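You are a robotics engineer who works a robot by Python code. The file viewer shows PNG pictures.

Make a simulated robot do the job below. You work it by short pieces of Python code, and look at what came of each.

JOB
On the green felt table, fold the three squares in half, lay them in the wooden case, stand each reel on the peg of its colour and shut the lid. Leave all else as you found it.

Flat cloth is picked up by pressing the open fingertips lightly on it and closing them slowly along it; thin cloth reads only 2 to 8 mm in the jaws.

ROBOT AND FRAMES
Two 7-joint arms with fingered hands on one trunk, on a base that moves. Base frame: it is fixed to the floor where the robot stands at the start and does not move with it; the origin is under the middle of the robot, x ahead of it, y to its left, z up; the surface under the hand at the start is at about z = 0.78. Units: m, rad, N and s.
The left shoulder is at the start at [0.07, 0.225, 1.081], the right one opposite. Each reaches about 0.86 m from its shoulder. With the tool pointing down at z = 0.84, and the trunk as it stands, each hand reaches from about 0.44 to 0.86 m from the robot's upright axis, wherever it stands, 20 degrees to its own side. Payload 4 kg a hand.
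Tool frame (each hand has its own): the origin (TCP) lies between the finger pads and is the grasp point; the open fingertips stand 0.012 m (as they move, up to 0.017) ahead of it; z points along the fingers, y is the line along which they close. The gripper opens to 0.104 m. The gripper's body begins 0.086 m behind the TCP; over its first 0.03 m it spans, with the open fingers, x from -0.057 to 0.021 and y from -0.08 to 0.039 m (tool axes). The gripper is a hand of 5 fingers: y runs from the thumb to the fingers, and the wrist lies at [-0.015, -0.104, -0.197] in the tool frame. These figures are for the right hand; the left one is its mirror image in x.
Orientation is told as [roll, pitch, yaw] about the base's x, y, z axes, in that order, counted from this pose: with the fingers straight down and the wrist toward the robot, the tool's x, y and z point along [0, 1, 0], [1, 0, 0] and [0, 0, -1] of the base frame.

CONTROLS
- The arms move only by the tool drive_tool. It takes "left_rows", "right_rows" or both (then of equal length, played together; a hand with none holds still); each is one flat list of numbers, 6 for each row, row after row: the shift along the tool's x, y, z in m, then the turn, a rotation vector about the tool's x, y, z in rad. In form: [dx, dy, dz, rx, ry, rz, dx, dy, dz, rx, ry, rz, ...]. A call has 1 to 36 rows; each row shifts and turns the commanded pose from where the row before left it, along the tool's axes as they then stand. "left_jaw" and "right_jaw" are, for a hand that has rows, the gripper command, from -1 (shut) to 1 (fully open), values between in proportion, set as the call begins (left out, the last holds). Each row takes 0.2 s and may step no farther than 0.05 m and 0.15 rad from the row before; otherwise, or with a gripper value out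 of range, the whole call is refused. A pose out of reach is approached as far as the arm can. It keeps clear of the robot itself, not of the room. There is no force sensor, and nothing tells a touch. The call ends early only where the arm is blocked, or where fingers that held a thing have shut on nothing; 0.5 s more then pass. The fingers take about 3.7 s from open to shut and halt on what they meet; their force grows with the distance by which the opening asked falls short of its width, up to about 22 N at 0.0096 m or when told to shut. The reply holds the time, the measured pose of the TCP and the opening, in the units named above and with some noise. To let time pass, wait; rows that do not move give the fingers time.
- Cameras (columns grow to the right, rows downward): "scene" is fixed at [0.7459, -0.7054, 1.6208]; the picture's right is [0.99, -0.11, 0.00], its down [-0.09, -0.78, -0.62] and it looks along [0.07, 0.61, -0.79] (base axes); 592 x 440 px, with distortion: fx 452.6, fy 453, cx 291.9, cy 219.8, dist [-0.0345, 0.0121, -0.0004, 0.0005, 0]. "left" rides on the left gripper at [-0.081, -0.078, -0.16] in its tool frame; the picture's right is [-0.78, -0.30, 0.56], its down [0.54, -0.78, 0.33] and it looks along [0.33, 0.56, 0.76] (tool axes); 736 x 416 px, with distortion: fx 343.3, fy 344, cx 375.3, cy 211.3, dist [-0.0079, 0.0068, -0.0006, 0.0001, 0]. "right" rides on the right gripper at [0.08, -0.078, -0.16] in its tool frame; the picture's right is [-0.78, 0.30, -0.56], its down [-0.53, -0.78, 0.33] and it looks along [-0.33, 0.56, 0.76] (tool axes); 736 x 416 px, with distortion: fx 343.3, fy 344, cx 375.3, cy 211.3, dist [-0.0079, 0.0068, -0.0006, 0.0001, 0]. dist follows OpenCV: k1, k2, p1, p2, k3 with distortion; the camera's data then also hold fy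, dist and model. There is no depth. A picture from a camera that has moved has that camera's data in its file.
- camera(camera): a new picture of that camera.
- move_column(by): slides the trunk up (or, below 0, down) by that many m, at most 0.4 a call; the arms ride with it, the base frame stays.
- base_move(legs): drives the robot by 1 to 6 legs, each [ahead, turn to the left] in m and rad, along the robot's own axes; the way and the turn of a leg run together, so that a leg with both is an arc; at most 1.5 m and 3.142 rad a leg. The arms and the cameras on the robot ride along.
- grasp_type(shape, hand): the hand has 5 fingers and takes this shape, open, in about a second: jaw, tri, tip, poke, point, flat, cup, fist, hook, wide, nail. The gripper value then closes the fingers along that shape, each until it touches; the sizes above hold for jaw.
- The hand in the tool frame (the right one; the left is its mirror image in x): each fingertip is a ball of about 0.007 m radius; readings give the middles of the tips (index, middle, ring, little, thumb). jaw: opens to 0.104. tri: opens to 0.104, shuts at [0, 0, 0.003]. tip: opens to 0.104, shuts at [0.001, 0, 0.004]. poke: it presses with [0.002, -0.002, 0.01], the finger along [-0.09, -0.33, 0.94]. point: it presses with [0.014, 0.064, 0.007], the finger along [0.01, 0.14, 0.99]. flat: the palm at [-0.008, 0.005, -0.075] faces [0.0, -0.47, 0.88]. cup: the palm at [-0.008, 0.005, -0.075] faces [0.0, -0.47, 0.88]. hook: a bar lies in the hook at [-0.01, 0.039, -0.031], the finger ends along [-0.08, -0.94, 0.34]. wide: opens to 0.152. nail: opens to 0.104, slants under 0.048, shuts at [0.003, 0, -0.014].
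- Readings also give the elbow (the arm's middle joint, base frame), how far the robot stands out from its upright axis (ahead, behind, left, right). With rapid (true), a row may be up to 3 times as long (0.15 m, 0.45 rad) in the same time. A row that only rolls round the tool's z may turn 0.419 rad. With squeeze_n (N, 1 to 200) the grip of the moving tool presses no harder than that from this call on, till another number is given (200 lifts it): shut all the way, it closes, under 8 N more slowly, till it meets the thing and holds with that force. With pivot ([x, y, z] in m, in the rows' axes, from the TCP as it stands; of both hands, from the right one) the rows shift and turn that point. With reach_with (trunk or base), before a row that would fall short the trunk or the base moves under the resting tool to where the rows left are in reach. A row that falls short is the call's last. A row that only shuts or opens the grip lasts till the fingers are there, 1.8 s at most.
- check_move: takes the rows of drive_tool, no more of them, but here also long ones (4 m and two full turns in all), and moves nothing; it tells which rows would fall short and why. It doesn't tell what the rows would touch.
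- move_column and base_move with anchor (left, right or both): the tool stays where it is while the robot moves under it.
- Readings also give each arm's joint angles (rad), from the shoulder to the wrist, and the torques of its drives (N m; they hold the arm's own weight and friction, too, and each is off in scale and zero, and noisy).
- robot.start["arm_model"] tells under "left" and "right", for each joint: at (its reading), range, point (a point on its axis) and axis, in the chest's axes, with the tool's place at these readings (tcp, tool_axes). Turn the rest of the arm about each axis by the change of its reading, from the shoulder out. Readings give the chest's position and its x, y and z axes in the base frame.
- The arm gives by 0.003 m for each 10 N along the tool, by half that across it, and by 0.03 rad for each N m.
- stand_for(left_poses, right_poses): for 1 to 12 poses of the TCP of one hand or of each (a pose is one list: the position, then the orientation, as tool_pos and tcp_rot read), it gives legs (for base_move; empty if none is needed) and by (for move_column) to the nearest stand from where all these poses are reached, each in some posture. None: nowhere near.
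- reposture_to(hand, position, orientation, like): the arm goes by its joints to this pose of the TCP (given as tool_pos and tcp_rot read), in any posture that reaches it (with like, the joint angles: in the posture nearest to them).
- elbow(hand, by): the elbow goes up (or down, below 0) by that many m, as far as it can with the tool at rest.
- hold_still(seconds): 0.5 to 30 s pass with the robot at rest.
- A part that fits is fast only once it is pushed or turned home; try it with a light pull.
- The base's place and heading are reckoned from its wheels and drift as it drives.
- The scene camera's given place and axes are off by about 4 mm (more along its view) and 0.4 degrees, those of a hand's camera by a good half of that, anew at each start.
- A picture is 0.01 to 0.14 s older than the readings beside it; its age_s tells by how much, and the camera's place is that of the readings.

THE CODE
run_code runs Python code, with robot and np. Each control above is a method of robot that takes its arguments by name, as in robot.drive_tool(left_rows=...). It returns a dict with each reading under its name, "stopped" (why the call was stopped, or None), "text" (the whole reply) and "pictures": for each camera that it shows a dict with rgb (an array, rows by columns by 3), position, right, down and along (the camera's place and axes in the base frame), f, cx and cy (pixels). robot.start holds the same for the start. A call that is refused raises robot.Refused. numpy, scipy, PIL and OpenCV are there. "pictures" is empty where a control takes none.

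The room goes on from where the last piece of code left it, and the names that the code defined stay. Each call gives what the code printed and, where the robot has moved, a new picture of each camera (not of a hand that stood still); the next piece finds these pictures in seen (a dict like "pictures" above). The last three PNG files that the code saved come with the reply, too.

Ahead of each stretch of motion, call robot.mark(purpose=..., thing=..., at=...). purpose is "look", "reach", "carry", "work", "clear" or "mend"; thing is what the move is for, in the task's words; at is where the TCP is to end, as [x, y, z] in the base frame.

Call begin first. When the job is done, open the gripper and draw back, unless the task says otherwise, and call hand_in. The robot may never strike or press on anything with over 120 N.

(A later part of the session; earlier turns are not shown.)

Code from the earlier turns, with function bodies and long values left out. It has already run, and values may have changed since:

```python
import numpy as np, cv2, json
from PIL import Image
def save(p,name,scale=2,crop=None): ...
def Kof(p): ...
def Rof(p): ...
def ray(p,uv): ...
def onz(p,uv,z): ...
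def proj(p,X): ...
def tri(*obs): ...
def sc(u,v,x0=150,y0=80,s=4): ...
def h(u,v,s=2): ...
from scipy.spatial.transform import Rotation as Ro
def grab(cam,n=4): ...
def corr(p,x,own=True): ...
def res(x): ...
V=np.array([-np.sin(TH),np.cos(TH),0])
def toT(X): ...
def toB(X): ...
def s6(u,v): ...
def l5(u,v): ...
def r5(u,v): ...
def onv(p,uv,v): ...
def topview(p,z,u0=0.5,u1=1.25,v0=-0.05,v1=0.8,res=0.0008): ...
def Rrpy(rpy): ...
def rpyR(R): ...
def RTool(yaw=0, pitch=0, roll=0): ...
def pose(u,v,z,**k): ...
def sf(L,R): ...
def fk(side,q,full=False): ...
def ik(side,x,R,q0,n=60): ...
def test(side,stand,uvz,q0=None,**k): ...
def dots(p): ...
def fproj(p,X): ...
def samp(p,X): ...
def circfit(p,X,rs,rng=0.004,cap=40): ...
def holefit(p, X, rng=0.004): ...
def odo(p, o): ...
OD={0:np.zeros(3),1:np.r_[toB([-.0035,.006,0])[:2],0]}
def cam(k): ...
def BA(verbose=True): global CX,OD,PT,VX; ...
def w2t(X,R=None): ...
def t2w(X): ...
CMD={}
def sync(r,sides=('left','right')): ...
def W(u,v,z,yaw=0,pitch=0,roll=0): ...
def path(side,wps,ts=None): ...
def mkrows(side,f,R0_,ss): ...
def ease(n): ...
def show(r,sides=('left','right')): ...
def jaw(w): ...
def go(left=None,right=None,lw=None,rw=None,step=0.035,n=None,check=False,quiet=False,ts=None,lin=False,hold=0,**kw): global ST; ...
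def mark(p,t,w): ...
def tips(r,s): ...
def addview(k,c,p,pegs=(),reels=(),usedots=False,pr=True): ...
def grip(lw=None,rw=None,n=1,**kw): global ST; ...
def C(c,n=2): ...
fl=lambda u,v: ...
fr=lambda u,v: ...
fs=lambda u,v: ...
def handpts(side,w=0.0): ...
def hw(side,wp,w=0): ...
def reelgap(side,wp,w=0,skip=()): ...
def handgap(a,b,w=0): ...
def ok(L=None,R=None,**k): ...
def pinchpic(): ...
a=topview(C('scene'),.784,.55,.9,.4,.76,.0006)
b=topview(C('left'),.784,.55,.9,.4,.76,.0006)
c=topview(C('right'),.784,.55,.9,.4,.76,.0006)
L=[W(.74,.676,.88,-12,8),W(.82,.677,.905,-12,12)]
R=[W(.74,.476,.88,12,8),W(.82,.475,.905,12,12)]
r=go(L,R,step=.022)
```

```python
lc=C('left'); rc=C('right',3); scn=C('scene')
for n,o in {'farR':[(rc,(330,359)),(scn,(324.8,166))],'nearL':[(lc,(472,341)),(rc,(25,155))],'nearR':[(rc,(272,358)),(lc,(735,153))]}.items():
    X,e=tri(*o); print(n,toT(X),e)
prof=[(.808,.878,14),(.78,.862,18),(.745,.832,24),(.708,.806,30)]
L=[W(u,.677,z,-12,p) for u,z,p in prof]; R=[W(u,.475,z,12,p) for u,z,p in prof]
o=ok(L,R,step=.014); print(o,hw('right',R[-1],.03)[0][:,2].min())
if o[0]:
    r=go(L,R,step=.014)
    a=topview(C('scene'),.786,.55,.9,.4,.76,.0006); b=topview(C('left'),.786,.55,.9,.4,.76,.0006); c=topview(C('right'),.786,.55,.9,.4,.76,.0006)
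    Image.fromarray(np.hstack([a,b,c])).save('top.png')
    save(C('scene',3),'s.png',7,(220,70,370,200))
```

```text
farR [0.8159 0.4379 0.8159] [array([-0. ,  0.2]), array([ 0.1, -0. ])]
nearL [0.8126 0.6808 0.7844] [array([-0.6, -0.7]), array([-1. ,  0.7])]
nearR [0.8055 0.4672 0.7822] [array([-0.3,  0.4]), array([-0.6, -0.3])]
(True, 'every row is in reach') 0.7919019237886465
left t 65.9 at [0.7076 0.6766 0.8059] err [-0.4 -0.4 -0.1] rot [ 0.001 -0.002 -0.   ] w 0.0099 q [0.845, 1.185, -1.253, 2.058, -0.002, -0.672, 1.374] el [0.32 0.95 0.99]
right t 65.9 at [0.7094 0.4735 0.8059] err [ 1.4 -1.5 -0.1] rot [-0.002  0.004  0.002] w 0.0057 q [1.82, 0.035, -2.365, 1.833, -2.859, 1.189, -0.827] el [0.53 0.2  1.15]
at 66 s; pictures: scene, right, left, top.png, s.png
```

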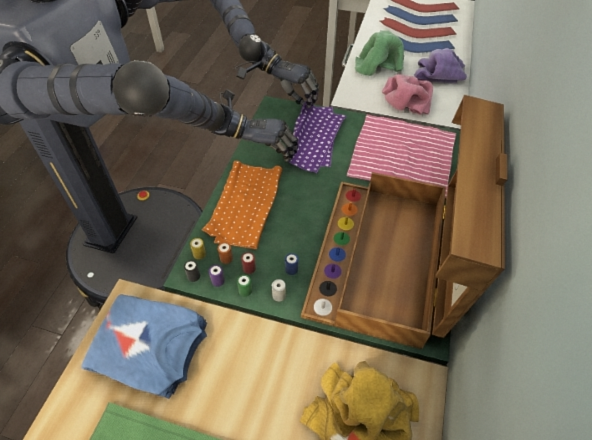

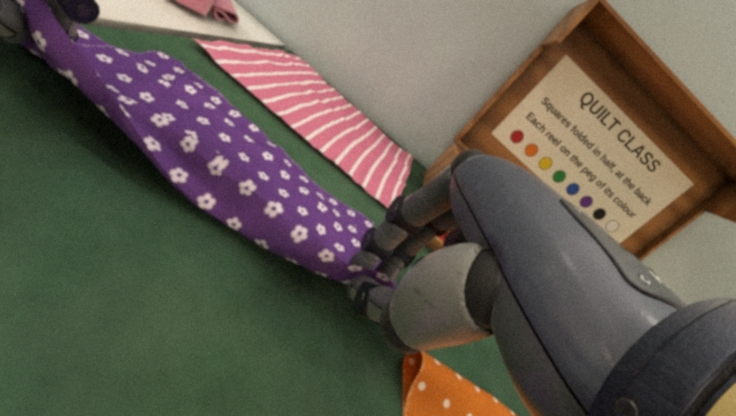

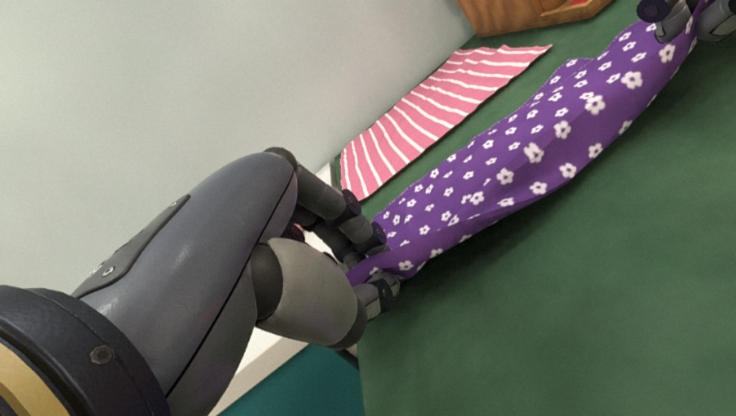

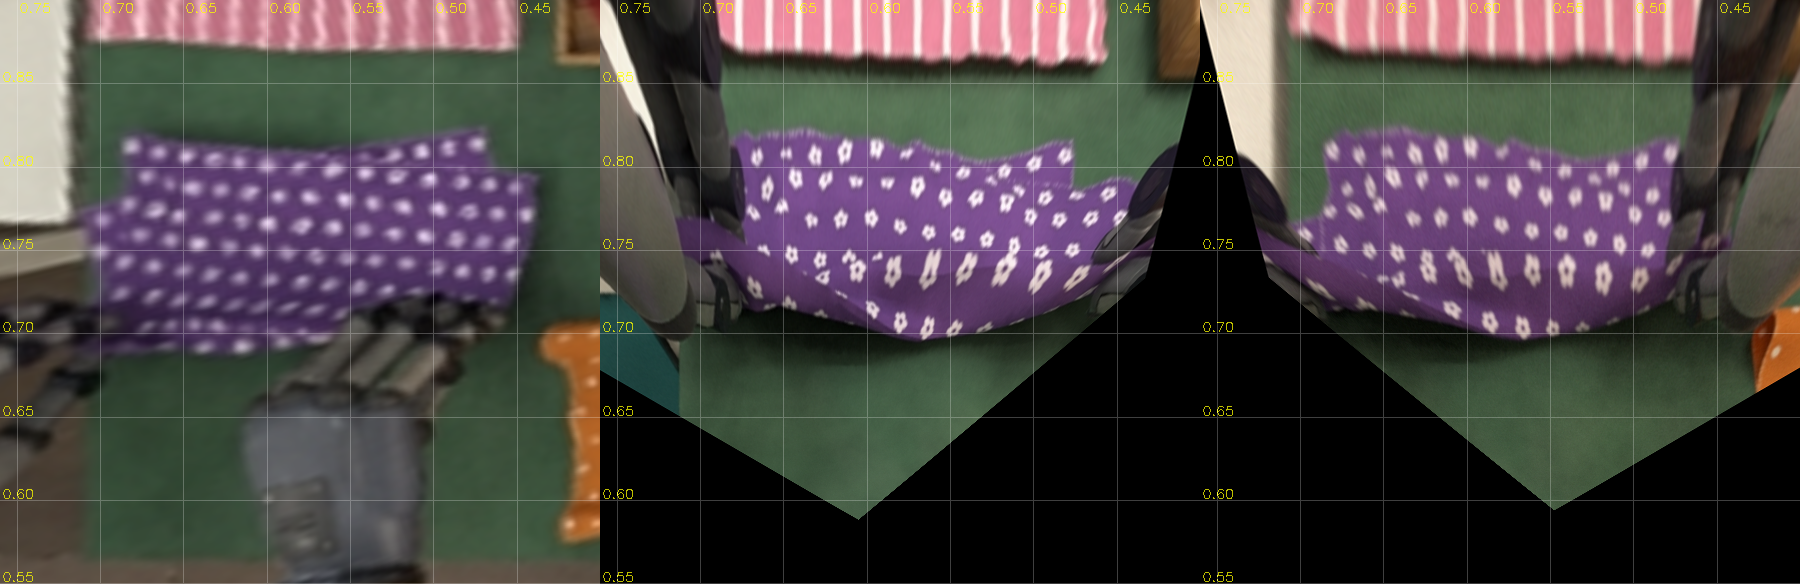

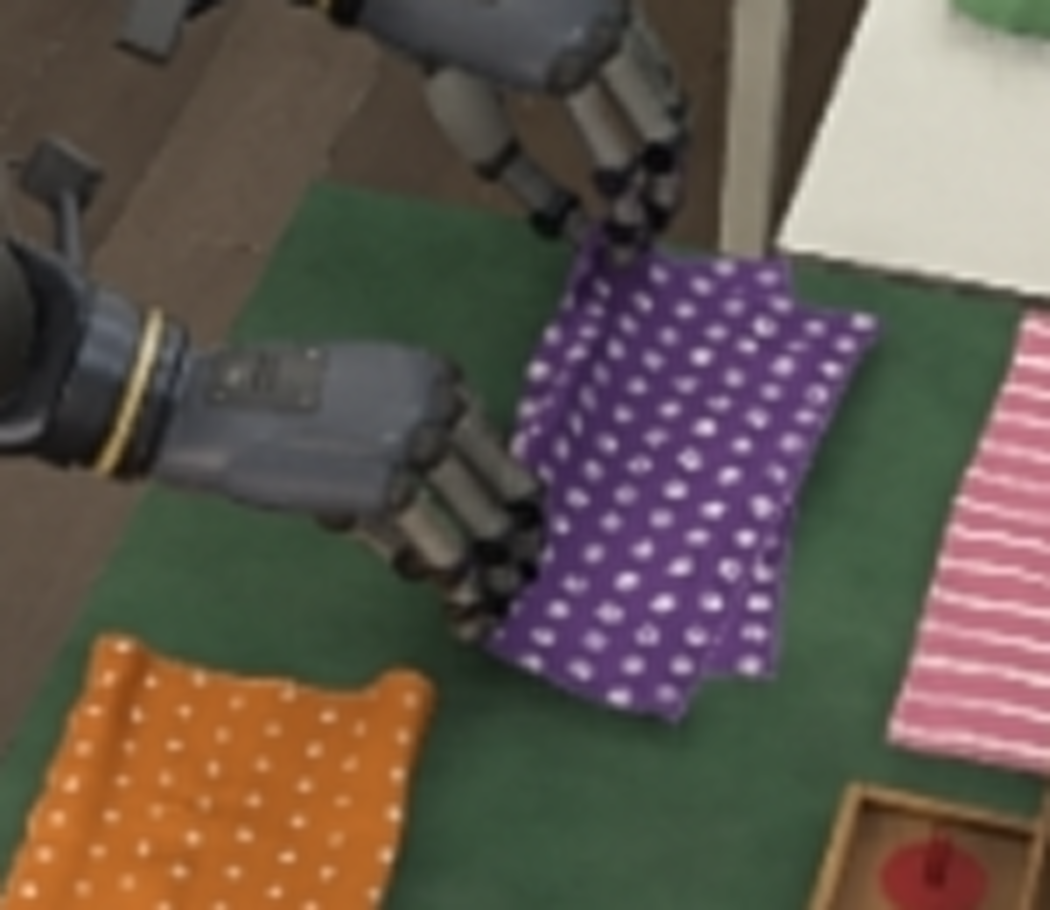

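```python
mark('clear','purple square',W(.72,.46,.85,12,10))
r=grip(.03,.03,squeeze_n=200)
L=[W(.70,.677,.825,-12,24),W(.73,.68,.85,-12,8)]; R=[W(.70,.475,.825,12,24),W(.73,.46,.85,12,8)]
r=go(L,R,step=.025)
def tops(z,u0,u1,v0,v1,cams=('scene','left','right'),res=.0006):
    Image.fromarray(np.hstack([topview(C(c),z,u0,u1,v0,v1,res) for c in cams])).save('top.png')
tops(.786,.6,.9,.4,.76)
save(C('scene',3),'s.png',7,(220,70,370,200))
```

```text
left t 66.9 at [0.7078 0.6772 0.8057] err [-0.2  0.2 -0.3] rot [ 0.001 -0.002  0.001] w 0.0306 q [0.846, 1.185, -1.253, 2.056, 0.0, -0.672, 1.372] el [0.32 0.95 0.99]
right t 66.9 at [0.7089 0.4736 0.806 ] err [ 0.9 -1.4  0. ] rot [-0.002  0.004  0.002] w 0.0288 q [1.82, 0.037, -2.361, 1.834, -2.855, 1.19, -0.833] el [0.53 0.2  1.15]
left t 68.4 at [0.7297 0.6806 0.8499] err [-0.3  0.6 -0.1] rot [0.003 0.    0.   ] w 0.0311 q [1.264, 1.068, -1.342, 1.885, 0.908, -0.955, 0.764] el [0.38 0.93 1.03]
right t 68.4 at [0.7311 0.4597 0.8504] err [ 1.1 -0.3  0.4] rot [ 0.003  0.003 -0.002] w 0.029 q [1.85, 0.208, -2.075, 1.66, -2.211, 0.93, -1.545] el [0.52 0.15 1.16]
at 68 s; pictures: scene, right, left, top.png, s.png
```

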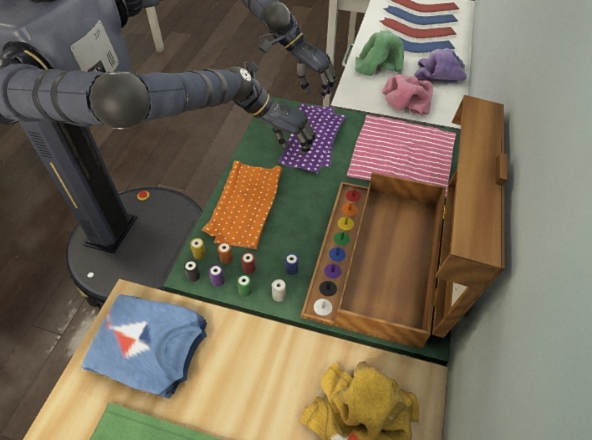

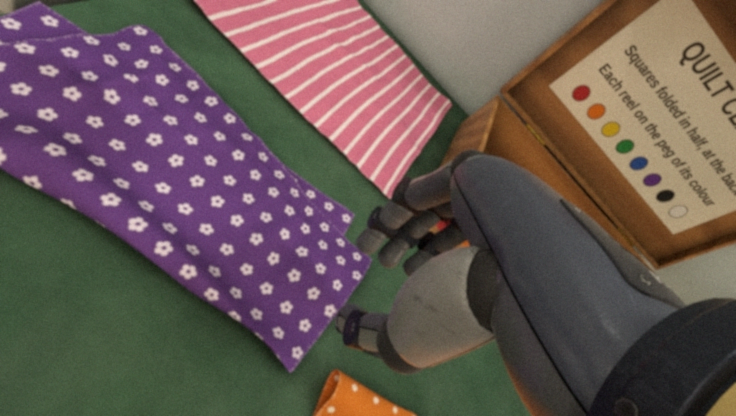

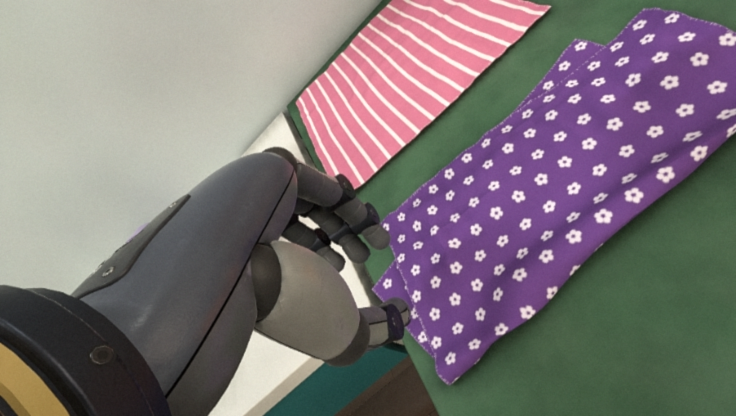

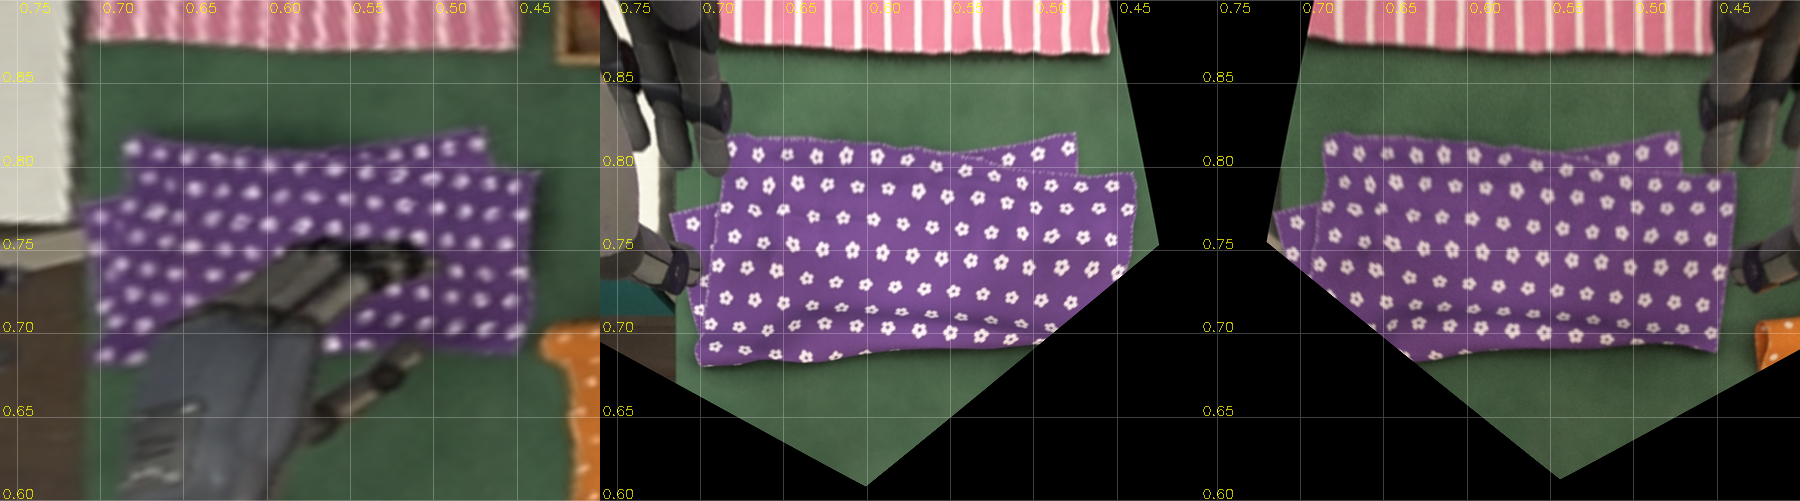

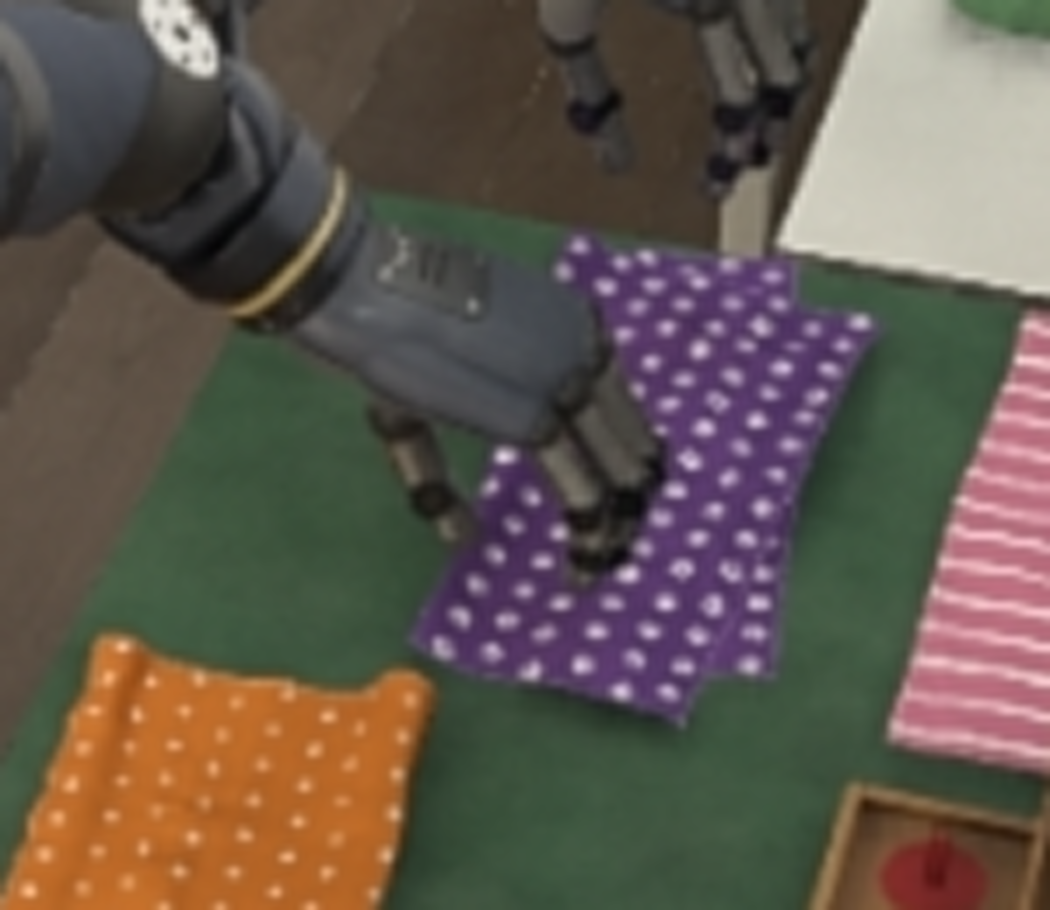

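```python
mark('mend','purple square',W(.77,.49,.796,20))
L=[W(.755,.667,.815,-18,2),W(.76,.665,.7955,-20)]; R=[W(.765,.487,.815,18,2),W(.77,.49,.7955,20)]
print(handgap(L[-1],R[-1]))
r=go(L,R,lw=.012,rw=.012,step=.016)
for s in('left','right'): print(tips(r,s))
r=go([W(.747,.678,.7955,-20)],[W(.785,.503,.7955,20)],n=4)
tops(.786,.6,.9,.4,.76)
```

```text
0.023
left t 70.1 at [0.7592 0.6656 0.7949] err [-0.8  0.6 -0.6] rot [ 0.002 -0.002  0.003] w 0.012 q [1.253, 0.904, -1.386, 1.609, 1.101, -0.915, 0.457] el [0.42 0.89 1.02]
right t 70.1 at [0.7709 0.4888 0.7958] err [ 0.9 -1.2  0.3] rot [-0.002  0.005 -0.004] w 0.0122 q [1.674, 0.086, -2.021, 1.264, -1.939, 0.789, -2.039] el [0.53 0.19 1.1 ]
[[0.7698 0.6554 0.7915]
 [0.7751 0.671  0.7911]
 [0.7826 0.6873 0.795 ]
 [0.7886 0.6992 0.807 ]
 [0.7463 0.6702 0.7917]]
[[0.7804 0.4981 0.792 ]
 [0.7871 0.4828 0.7922]
 [0.794  0.4671 0.7954]
 [0.7999 0.4539 0.8077]
 [0.7578 0.4844 0.7929]]
left t 71.2 at [0.747  0.6778 0.7951] err [ 0.  -0.2 -0.4] rot [ 0.    -0.006  0.003] w 0.012 q [1.239, 0.956, -1.381, 1.656, 1.103, -0.906, 0.456] el [0.41 0.9  1.02]
right t 71.2 at [0.7856 0.5025 0.7952] err [ 0.6 -0.5 -0.3] rot [-0.002  0.005 -0.004] w 0.0122 q [1.646, 0.028, -2.005, 1.148, -1.89, 0.784, -2.115] el [0.53 0.2  1.1 ]
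at 71 s; pictures: scene, right, left, top.png
```

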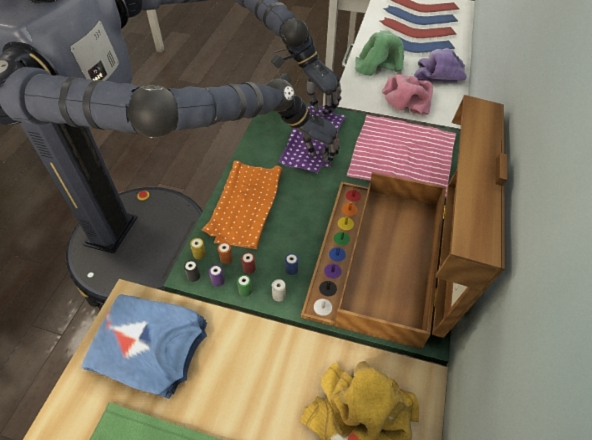

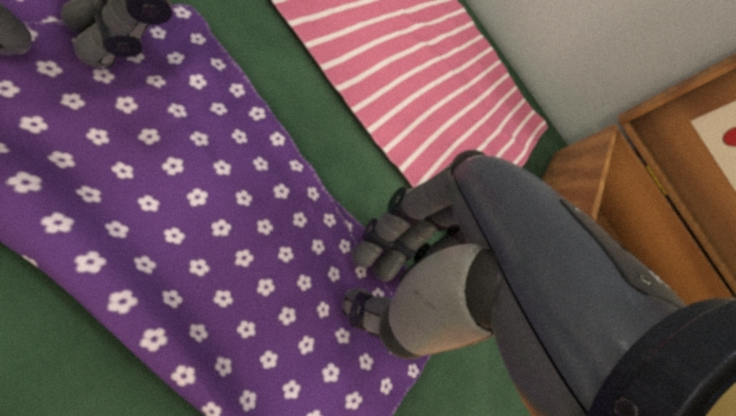

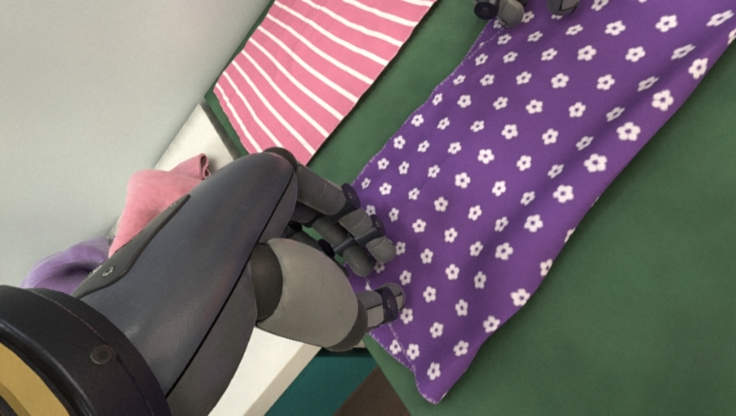

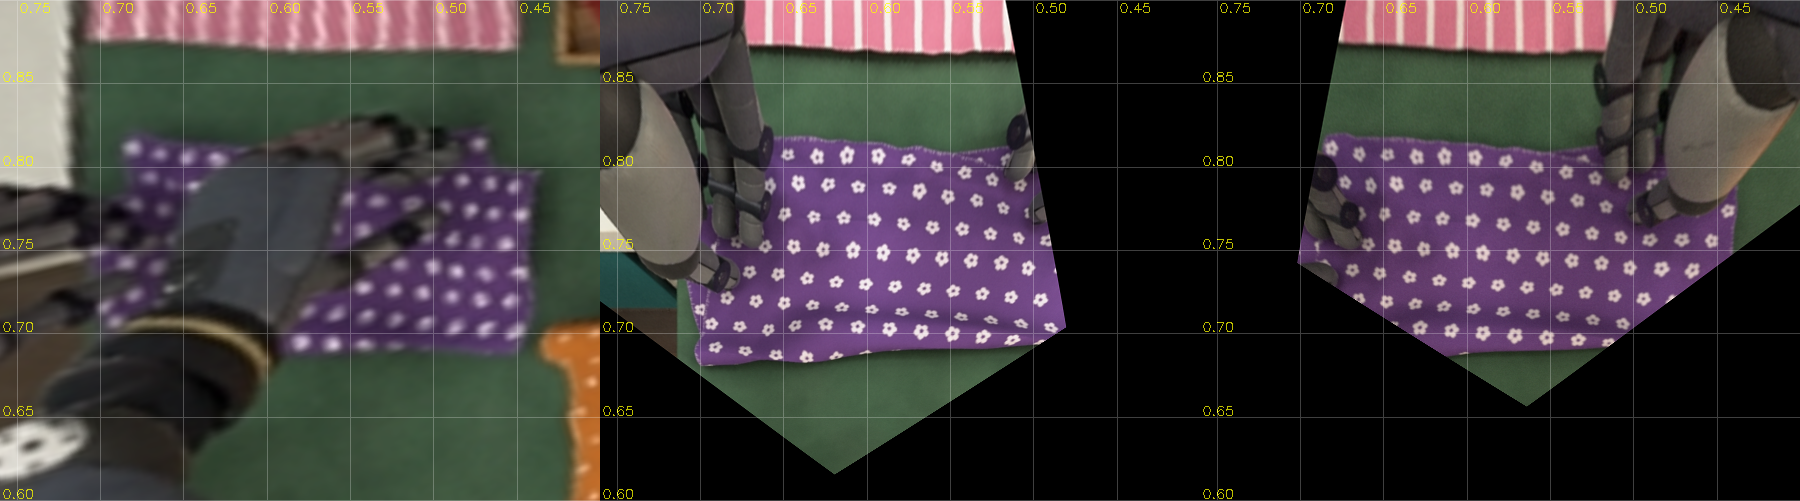

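```python
r=go([W(.76,.663,.797,-20),W(.76,.663,.7928,-20)],[W(.767,.487,.797,20),W(.767,.487,.7928,20)],n=4)
r=go([W(.748,.675,.7928,-20)],[W(.781,.499,.7928,20)],n=4)
tops(.785,.6,.9,.4,.76)
```

```text
left t 72.4 at [0.76   0.6632 0.793 ] err [0.  0.2 0.2] rot [ 0.    -0.006  0.003] w 0.012 q [1.26, 0.899, -1.408, 1.604, 1.094, -0.899, 0.469] el [0.42 0.89 1.02]
right t 72.4 at [0.7676 0.4856 0.7928] err [ 0.6 -1.4  0. ] rot [-0.002  0.003 -0.004] w 0.0122 q [1.669, 0.096, -2.026, 1.285, -1.962, 0.785, -2.016] el [0.53 0.18 1.11]
left t 73.7 at [0.7473 0.6753 0.793 ] err [-0.7  0.3  0.2] rot [ 0.002 -0.004  0.003] w 0.0124 q [1.248, 0.949, -1.401, 1.653, 1.096, -0.894, 0.469] el [0.41 0.9  1.02]
right t 73.7 at [0.7817 0.4981 0.7928] err [ 0.7 -0.9  0. ] rot [-0.002  0.005 -0.004] w 0.012 q [1.646, 0.044, -2.012, 1.178, -1.911, 0.78, -2.091] el [0.53 0.2  1.1 ]
at 74 s; pictures: scene, right, top.png
```

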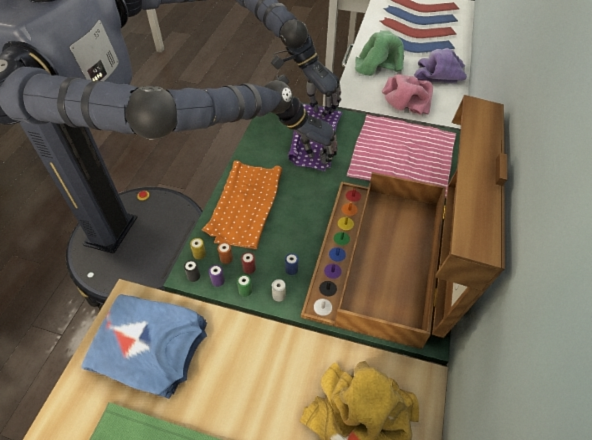

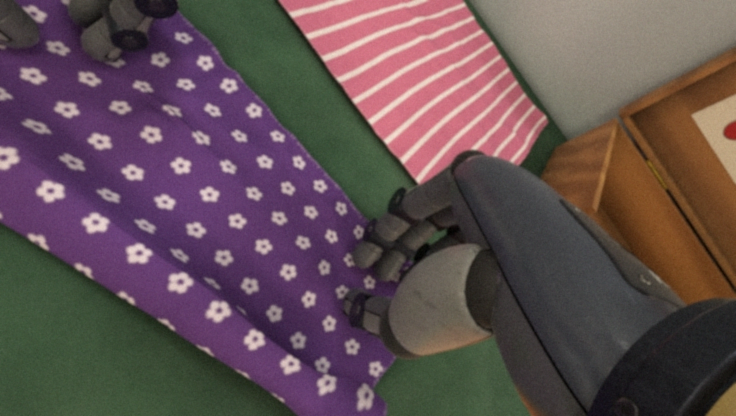

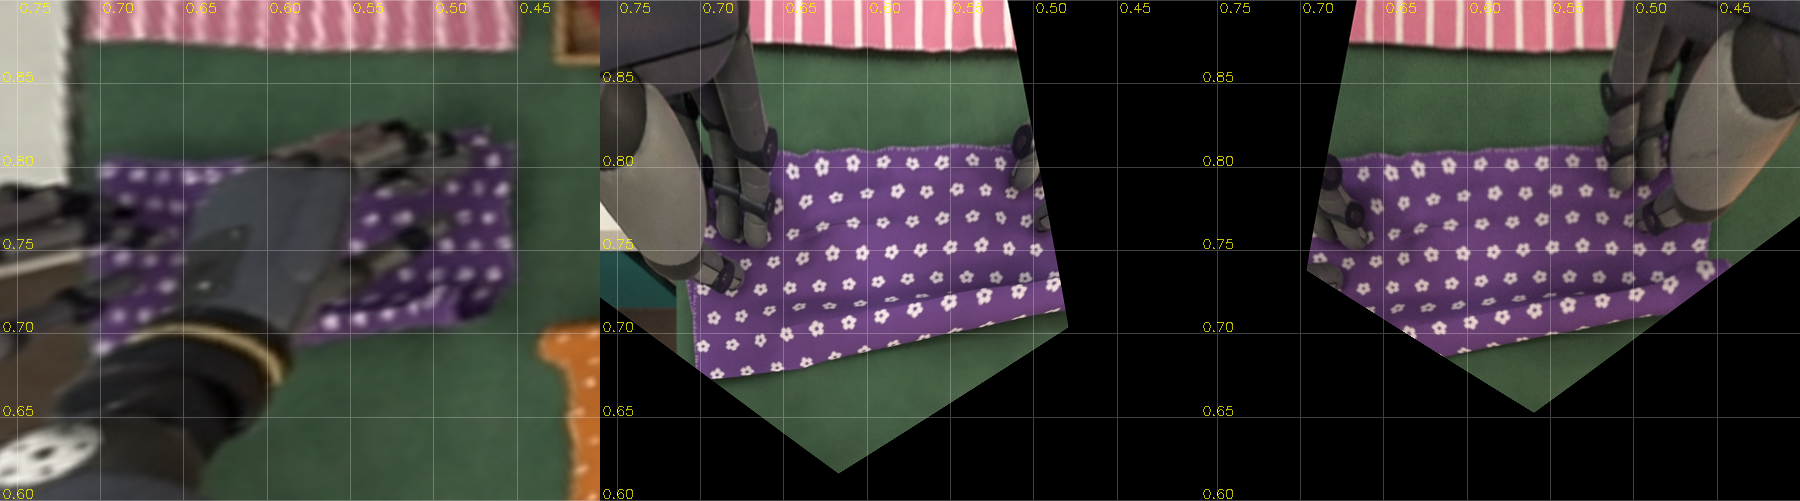

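```python
r=go([W(.734,.686,.7928,-20)],[W(.793,.513,.7928,20)],n=4)
tops(.785,.6,.9,.4,.76)
save(C('scene',3),'s.png',7,(220,70,370,200))
```

```text
left t 75.0 at [0.7341 0.6858 0.7928] err [ 0.1 -0.2  0. ] rot [ 0.    -0.006  0.003] w 0.0129 q [1.234, 1.0, -1.398, 1.703, 1.094, -0.887, 0.471] el [0.4  0.91 1.02]
right t 75.0 at [0.7932 0.5122 0.7927] err [ 0.2 -0.8 -0.1] rot [ 0.     0.005 -0.004] w 0.012 q [1.621, -0.014, -1.995, 1.07, -1.868, 0.78, -2.159] el [0.53 0.22 1.09]
at 75 s; pictures: scene, right, left, top.png, s.png
```

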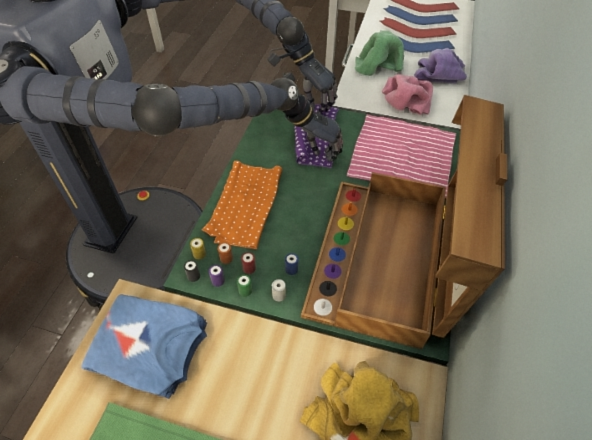

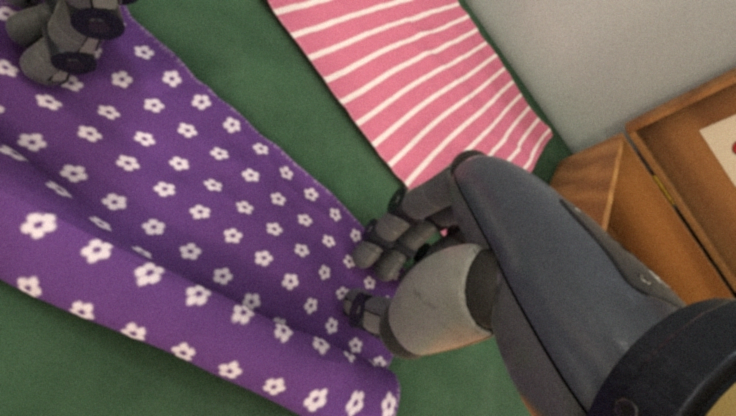

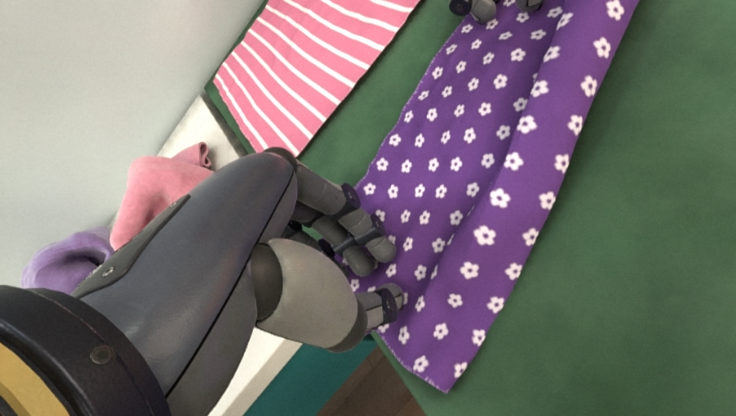

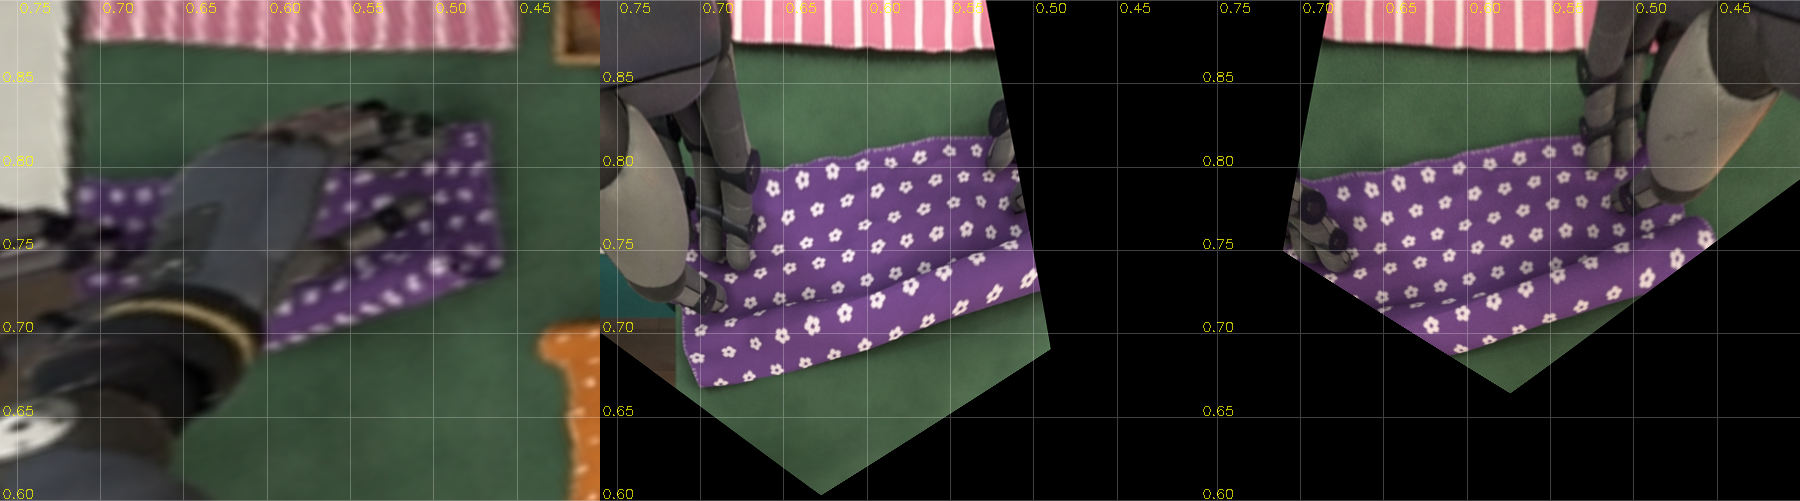

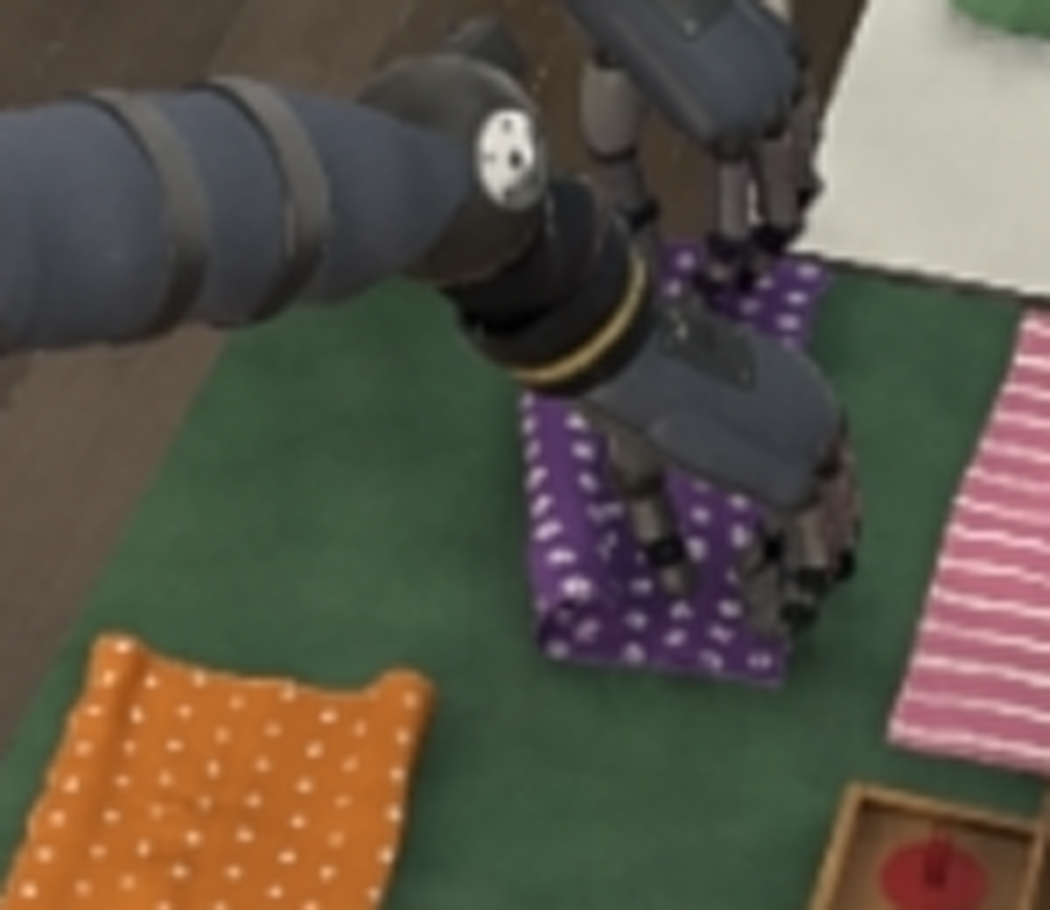

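```python
robot.mark(purpose='clear',thing='purple square',at=[float(x) for x in CMD['right'][0]+[0,0,.1]])
r=robot.move_column(by=0.10)
mark('reach','pink square',W(1.0,.485,.79,10))
r=robot.base_move(legs=[[0.168,0.0]]); print(r['text']); ST=r; sync(r)
SID=2; OD[2]=OD[1].copy()
tops(.784,.55,1.17,.02,.76,('scene',),.0008)
```

```text
time_s: 78.0
left_tool_pos: [1.1024, 0.2718, 0.8896]
left_tcp_rot: [0.002, 0.004, -0.744]
left_gripper_width: 0.0129
left_shape: jaw
left_fingertips: [[-0.0061, 0.0134, 0.0034], [0.0124, 0.0128, 0.0036], [0.0283, 0.0146, 0.0], [0.0416, 0.0162, -0.012], [-0.0001, -0.0137, 0.0032]]
left_joint angles: [1.243, 1.002, -1.407, 1.703, 1.1, -0.887, 0.471]
left_joint torques: [13.73, 4.3, 8.58, 1.24, -0.28, 0.56, 0.01]
left_elbow: [0.875, 0.621, 1.121]
right_tool_pos: [1.0906, 0.0886, 0.8897]
right_tcp_rot: [0.0, 0.01, -0.052]
right_gripper_width: 0.012
right_shape: jaw
right_fingertips: [[0.0055, 0.0121, 0.0037], [-0.0111, 0.0132, 0.0036], [-0.0283, 0.0144, 0.0004], [-0.0427, 0.0154, -0.0119], [0.0003, -0.0138, 0.003]]
right_joint angles: [1.625, -0.014, -1.998, 1.068, -1.862, 0.778, -2.161]
right_joint torques: [21.03, -0.77, 6.1, -1.84, -0.32, -0.33, -0.07]
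right_elbow: [0.732, -0.074, 1.19]
trunk travel left (down, up): [-0.676, 0.264]
robot x, y, heading: [0.4459, 0.2694, -0.408]
stands out: [0.72, 0.27, 0.56, 0.31]
chest position: [0.4503, 0.2689, 1.1808]
chest axes: [[0.9179, -0.3968, -0.0047], [0.3968, 0.9179, -0.0004], [0.0045, -0.0015, 1.0]]
at 78 s; pictures: scene, right, left, top.png
```

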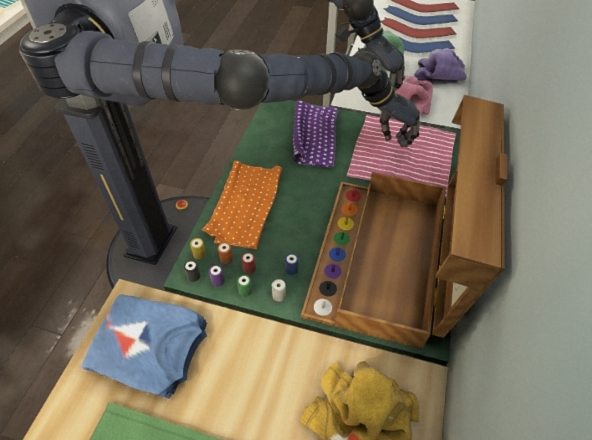

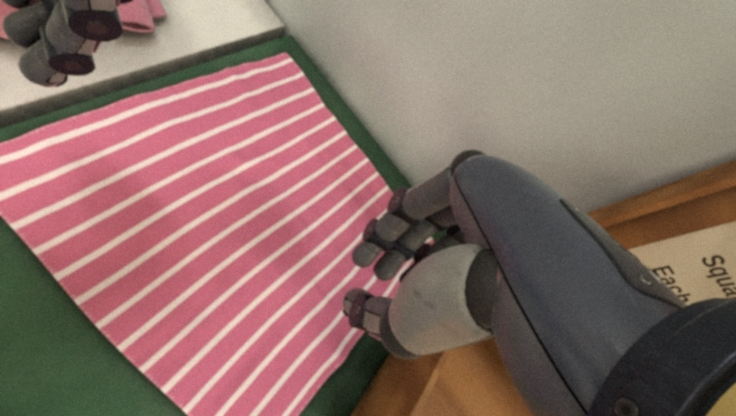

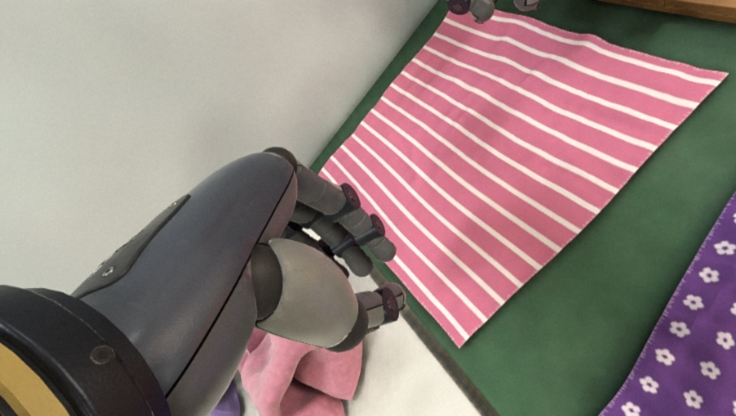

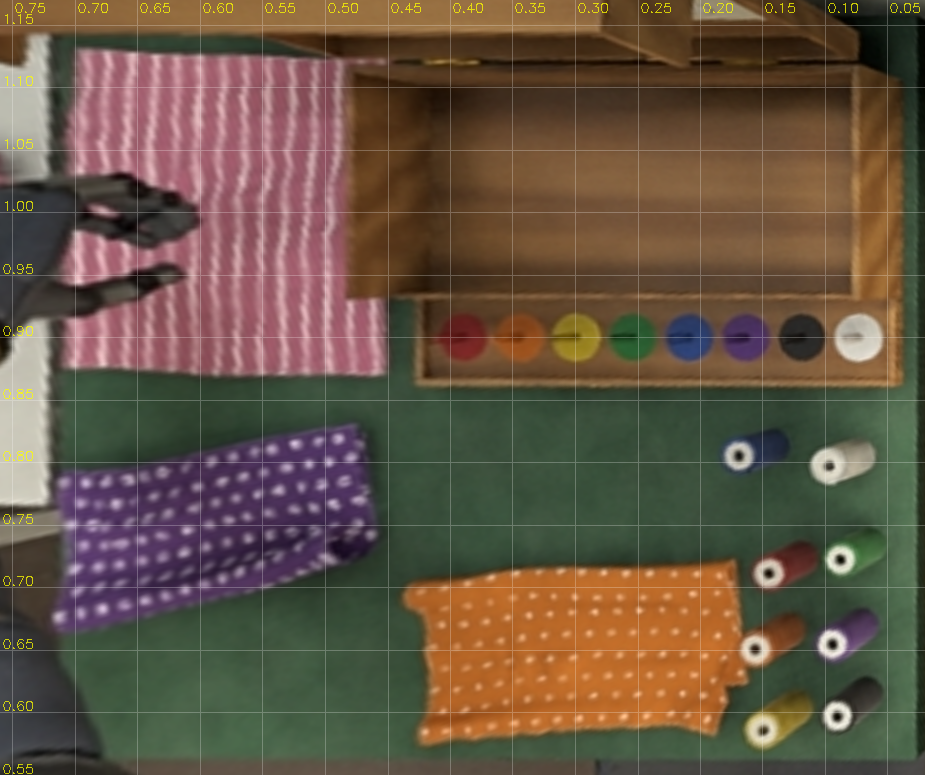

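```python
tops(.784,.84,1.17,.40,.74)
lc=C('left'); rc=C('right',3); scn=C('scene',3)
print('NL',toT(onz(lc,(461,347),.784)),toT(onz(scn,sc(866,139),.784)))
print('NR',toT(onz(lc,(728,72),.784)),toT(onz(scn,sc(787,383),.784)))
print('FL',toT(onz(rc,(288,53),.784)),toT(onz(scn,sc(1224,214),.784)))
```

```text
NL [0.8761 0.7031 0.784 ] [0.8762 0.7077 0.784 ]
NR [0.8703 0.45   0.784 ] [0.8711 0.4519 0.784 ]
FL [1.1328 0.6946 0.784 ] [1.1318 0.6974 0.784 ]
at 78 s; pictures: top.png
```

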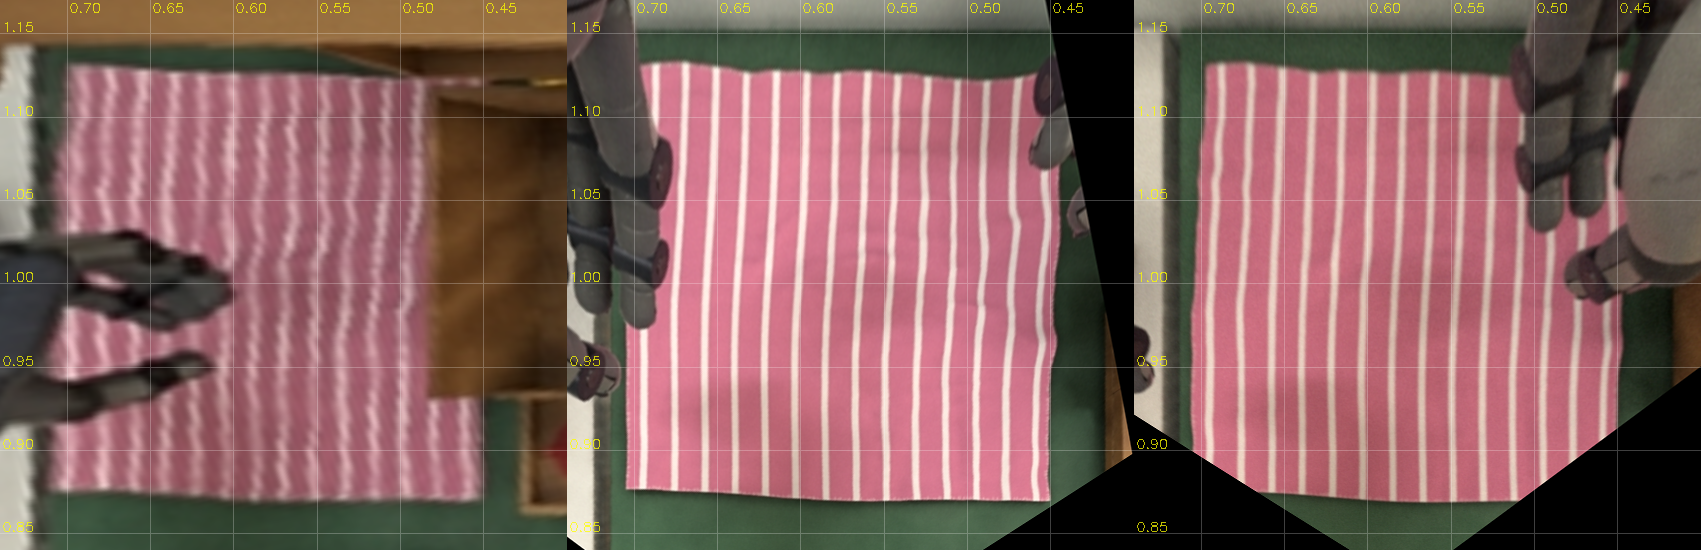

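```python
L=[W(.995,.677,.83,-11,.6),W(1.003,.676,.805,-10,.6)]; R=[W(.995,.482,.83,11,.6),W(.997,.478,.805,10,.6)]
o=ok(L+[W(1.003,.676,.79,-10,.6)],R+[W(.997,.478,.79,10,.6)]); print(o)
if o[0]:
    r=go(L,R,lw=.08,rw=.08,n=11,squeeze_n=200)
    r=go([W(1.003,.676,.7905,-10,.6)],[W(.997,.478,.7905,10,.6)],n=2)
    for s in('left','right'): print(tips(r,s))
```

```text
(True, 'every row is in reach')
left t 80.8 at [1.     0.676  0.8078] err [-3.  -0.   2.8] rot [-0.003 -0.    -0.001] w 0.08 q [1.157, 0.679, -1.414, 1.175, 1.014, -0.742, 0.494] el [0.63 0.83 1.08]
right t 80.8 at [0.9936 0.4784 0.8079] err [-3.4  0.4  2.9] rot [ 0.001 -0.006  0.004] w 0.0803 q [1.351, -0.038, -1.831, 0.833, -2.161, 0.796, -2.108] el [0.69 0.22 1.1 ]
left t 81.7 at [0.9994 0.6759 0.7937] err [-3.6 -0.1  3.2] rot [-0.003 -0.    -0.001] w 0.08 q [1.138, 0.667, -1.417, 1.15, 1.005, -0.717, 0.492] el [0.63 0.83 1.07]
right t 81.7 at [0.9937 0.4781 0.794 ] err [-3.3  0.1  3.5] rot [ 0.001 -0.006  0.006] w 0.0803 q [1.304, -0.047, -1.784, 0.796, -2.206, 0.792, -2.135] el [0.69 0.23 1.09]
[[1.0448 0.6624 0.7898]
 [1.0485 0.6787 0.7905]
 [1.0519 0.6946 0.7937]
 [1.0539 0.7101 0.8085]
 [0.9521 0.6845 0.7894]]
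[[1.0394 0.4925 0.7903]
 [1.0416 0.4758 0.791 ]
 [1.045  0.4587 0.7936]
 [1.0482 0.4446 0.8096]
 [0.9461 0.4696 0.7902]]
at 82 s; pictures: scene, right, left
```

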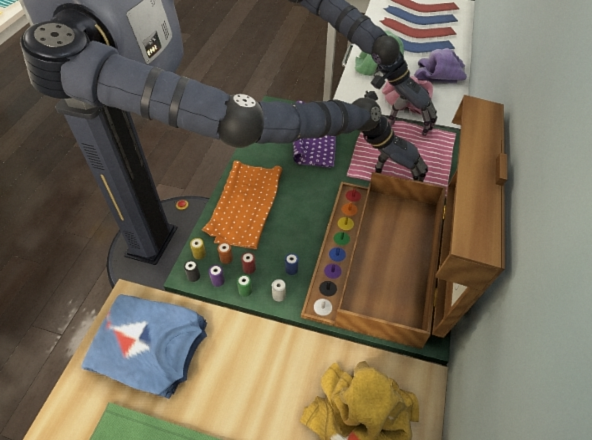

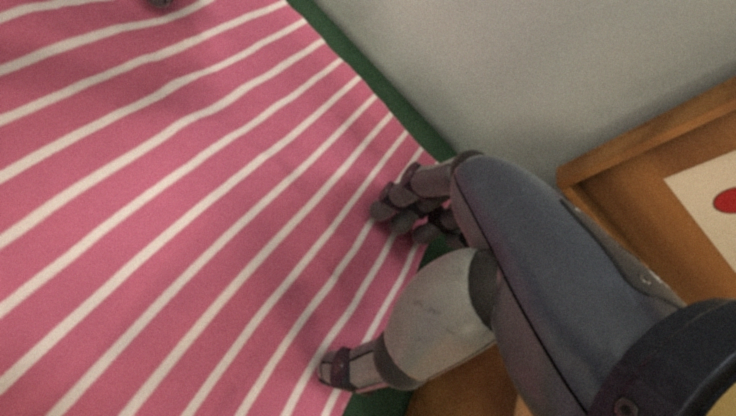

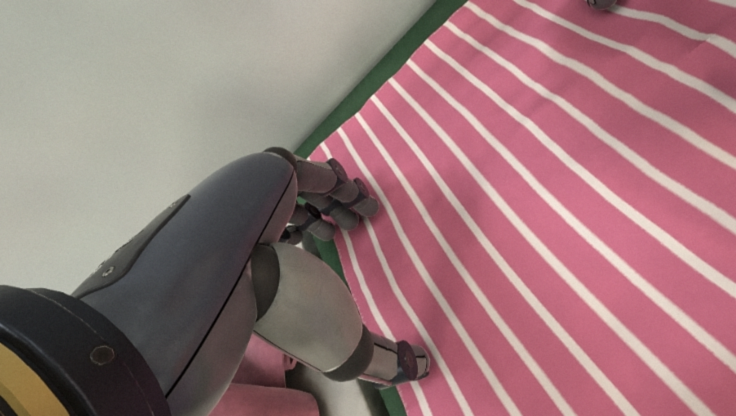

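```python
print(ST['chest axes'],ST['chest position'])
for s in CMD: CMD[s]=(CMD[s][0]+toB([-.0032,0,.0030]),Ro.from_rotvec(-0.004*V).as_matrix()@CMD[s][1])
r=go([W(1.003,.676,.7905,-10,.6)],[W(.997,.478,.7905,10,.6)],n=1)
r=grip(.04,.04,squeeze_n=12)
for s in('left','right'): print(tips(r,s))
tops(.784,.84,1.17,.40,.74)
```

```text
[[0.9179, -0.3968, -0.0001], [0.3968, 0.9179, -0.0001], [0.0002, 0.0001, 1.0]] [0.4457, 0.2705, 1.1807]
left t 82.5 at [1.0025 0.676  0.7921] err [-0.5 -0.   1.6] rot [-0.004 -0.002 -0.001] w 0.0798 q [1.136, 0.653, -1.415, 1.126, 1.012, -0.709, 0.478] el [0.63 0.83 1.07]
right t 82.5 at [0.9964 0.4778 0.7919] err [-0.6 -0.2  1.4] rot [ 0.001 -0.004  0.004] w 0.0803 q [1.279, -0.056, -1.733, 0.761, -2.229, 0.796, -2.173] el [0.69 0.23 1.08]
left t 84.2 at [1.0028 0.6757 0.7916] err [-0.2 -0.3  1.1] rot [-0.002 -0.003 -0.001] w 0.0311 q [1.136, 0.653, -1.415, 1.126, 1.014, -0.709, 0.476] el [0.63 0.83 1.07]
right t 84.2 at [0.9968 0.478  0.7918] err [-0.2 -0.   1.3] rot [ 0.001 -0.006  0.004] w 0.026 q [1.279, -0.056, -1.735, 0.763, -2.232, 0.794, -2.169] el [0.69 0.23 1.08]
[[1.02   0.6664 0.7887]
 [1.0265 0.6827 0.7892]
 [1.0241 0.7003 0.7902]
 [1.0293 0.7148 0.8043]
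 [0.9839 0.678  0.7901]]
[[1.012  0.4867 0.7896]
 [1.0179 0.4709 0.7887]
 [1.0154 0.4532 0.7911]
 [1.0202 0.4386 0.8042]
 [0.9782 0.4757 0.7898]]
at 84 s; pictures: scene, right, left, top.png
```

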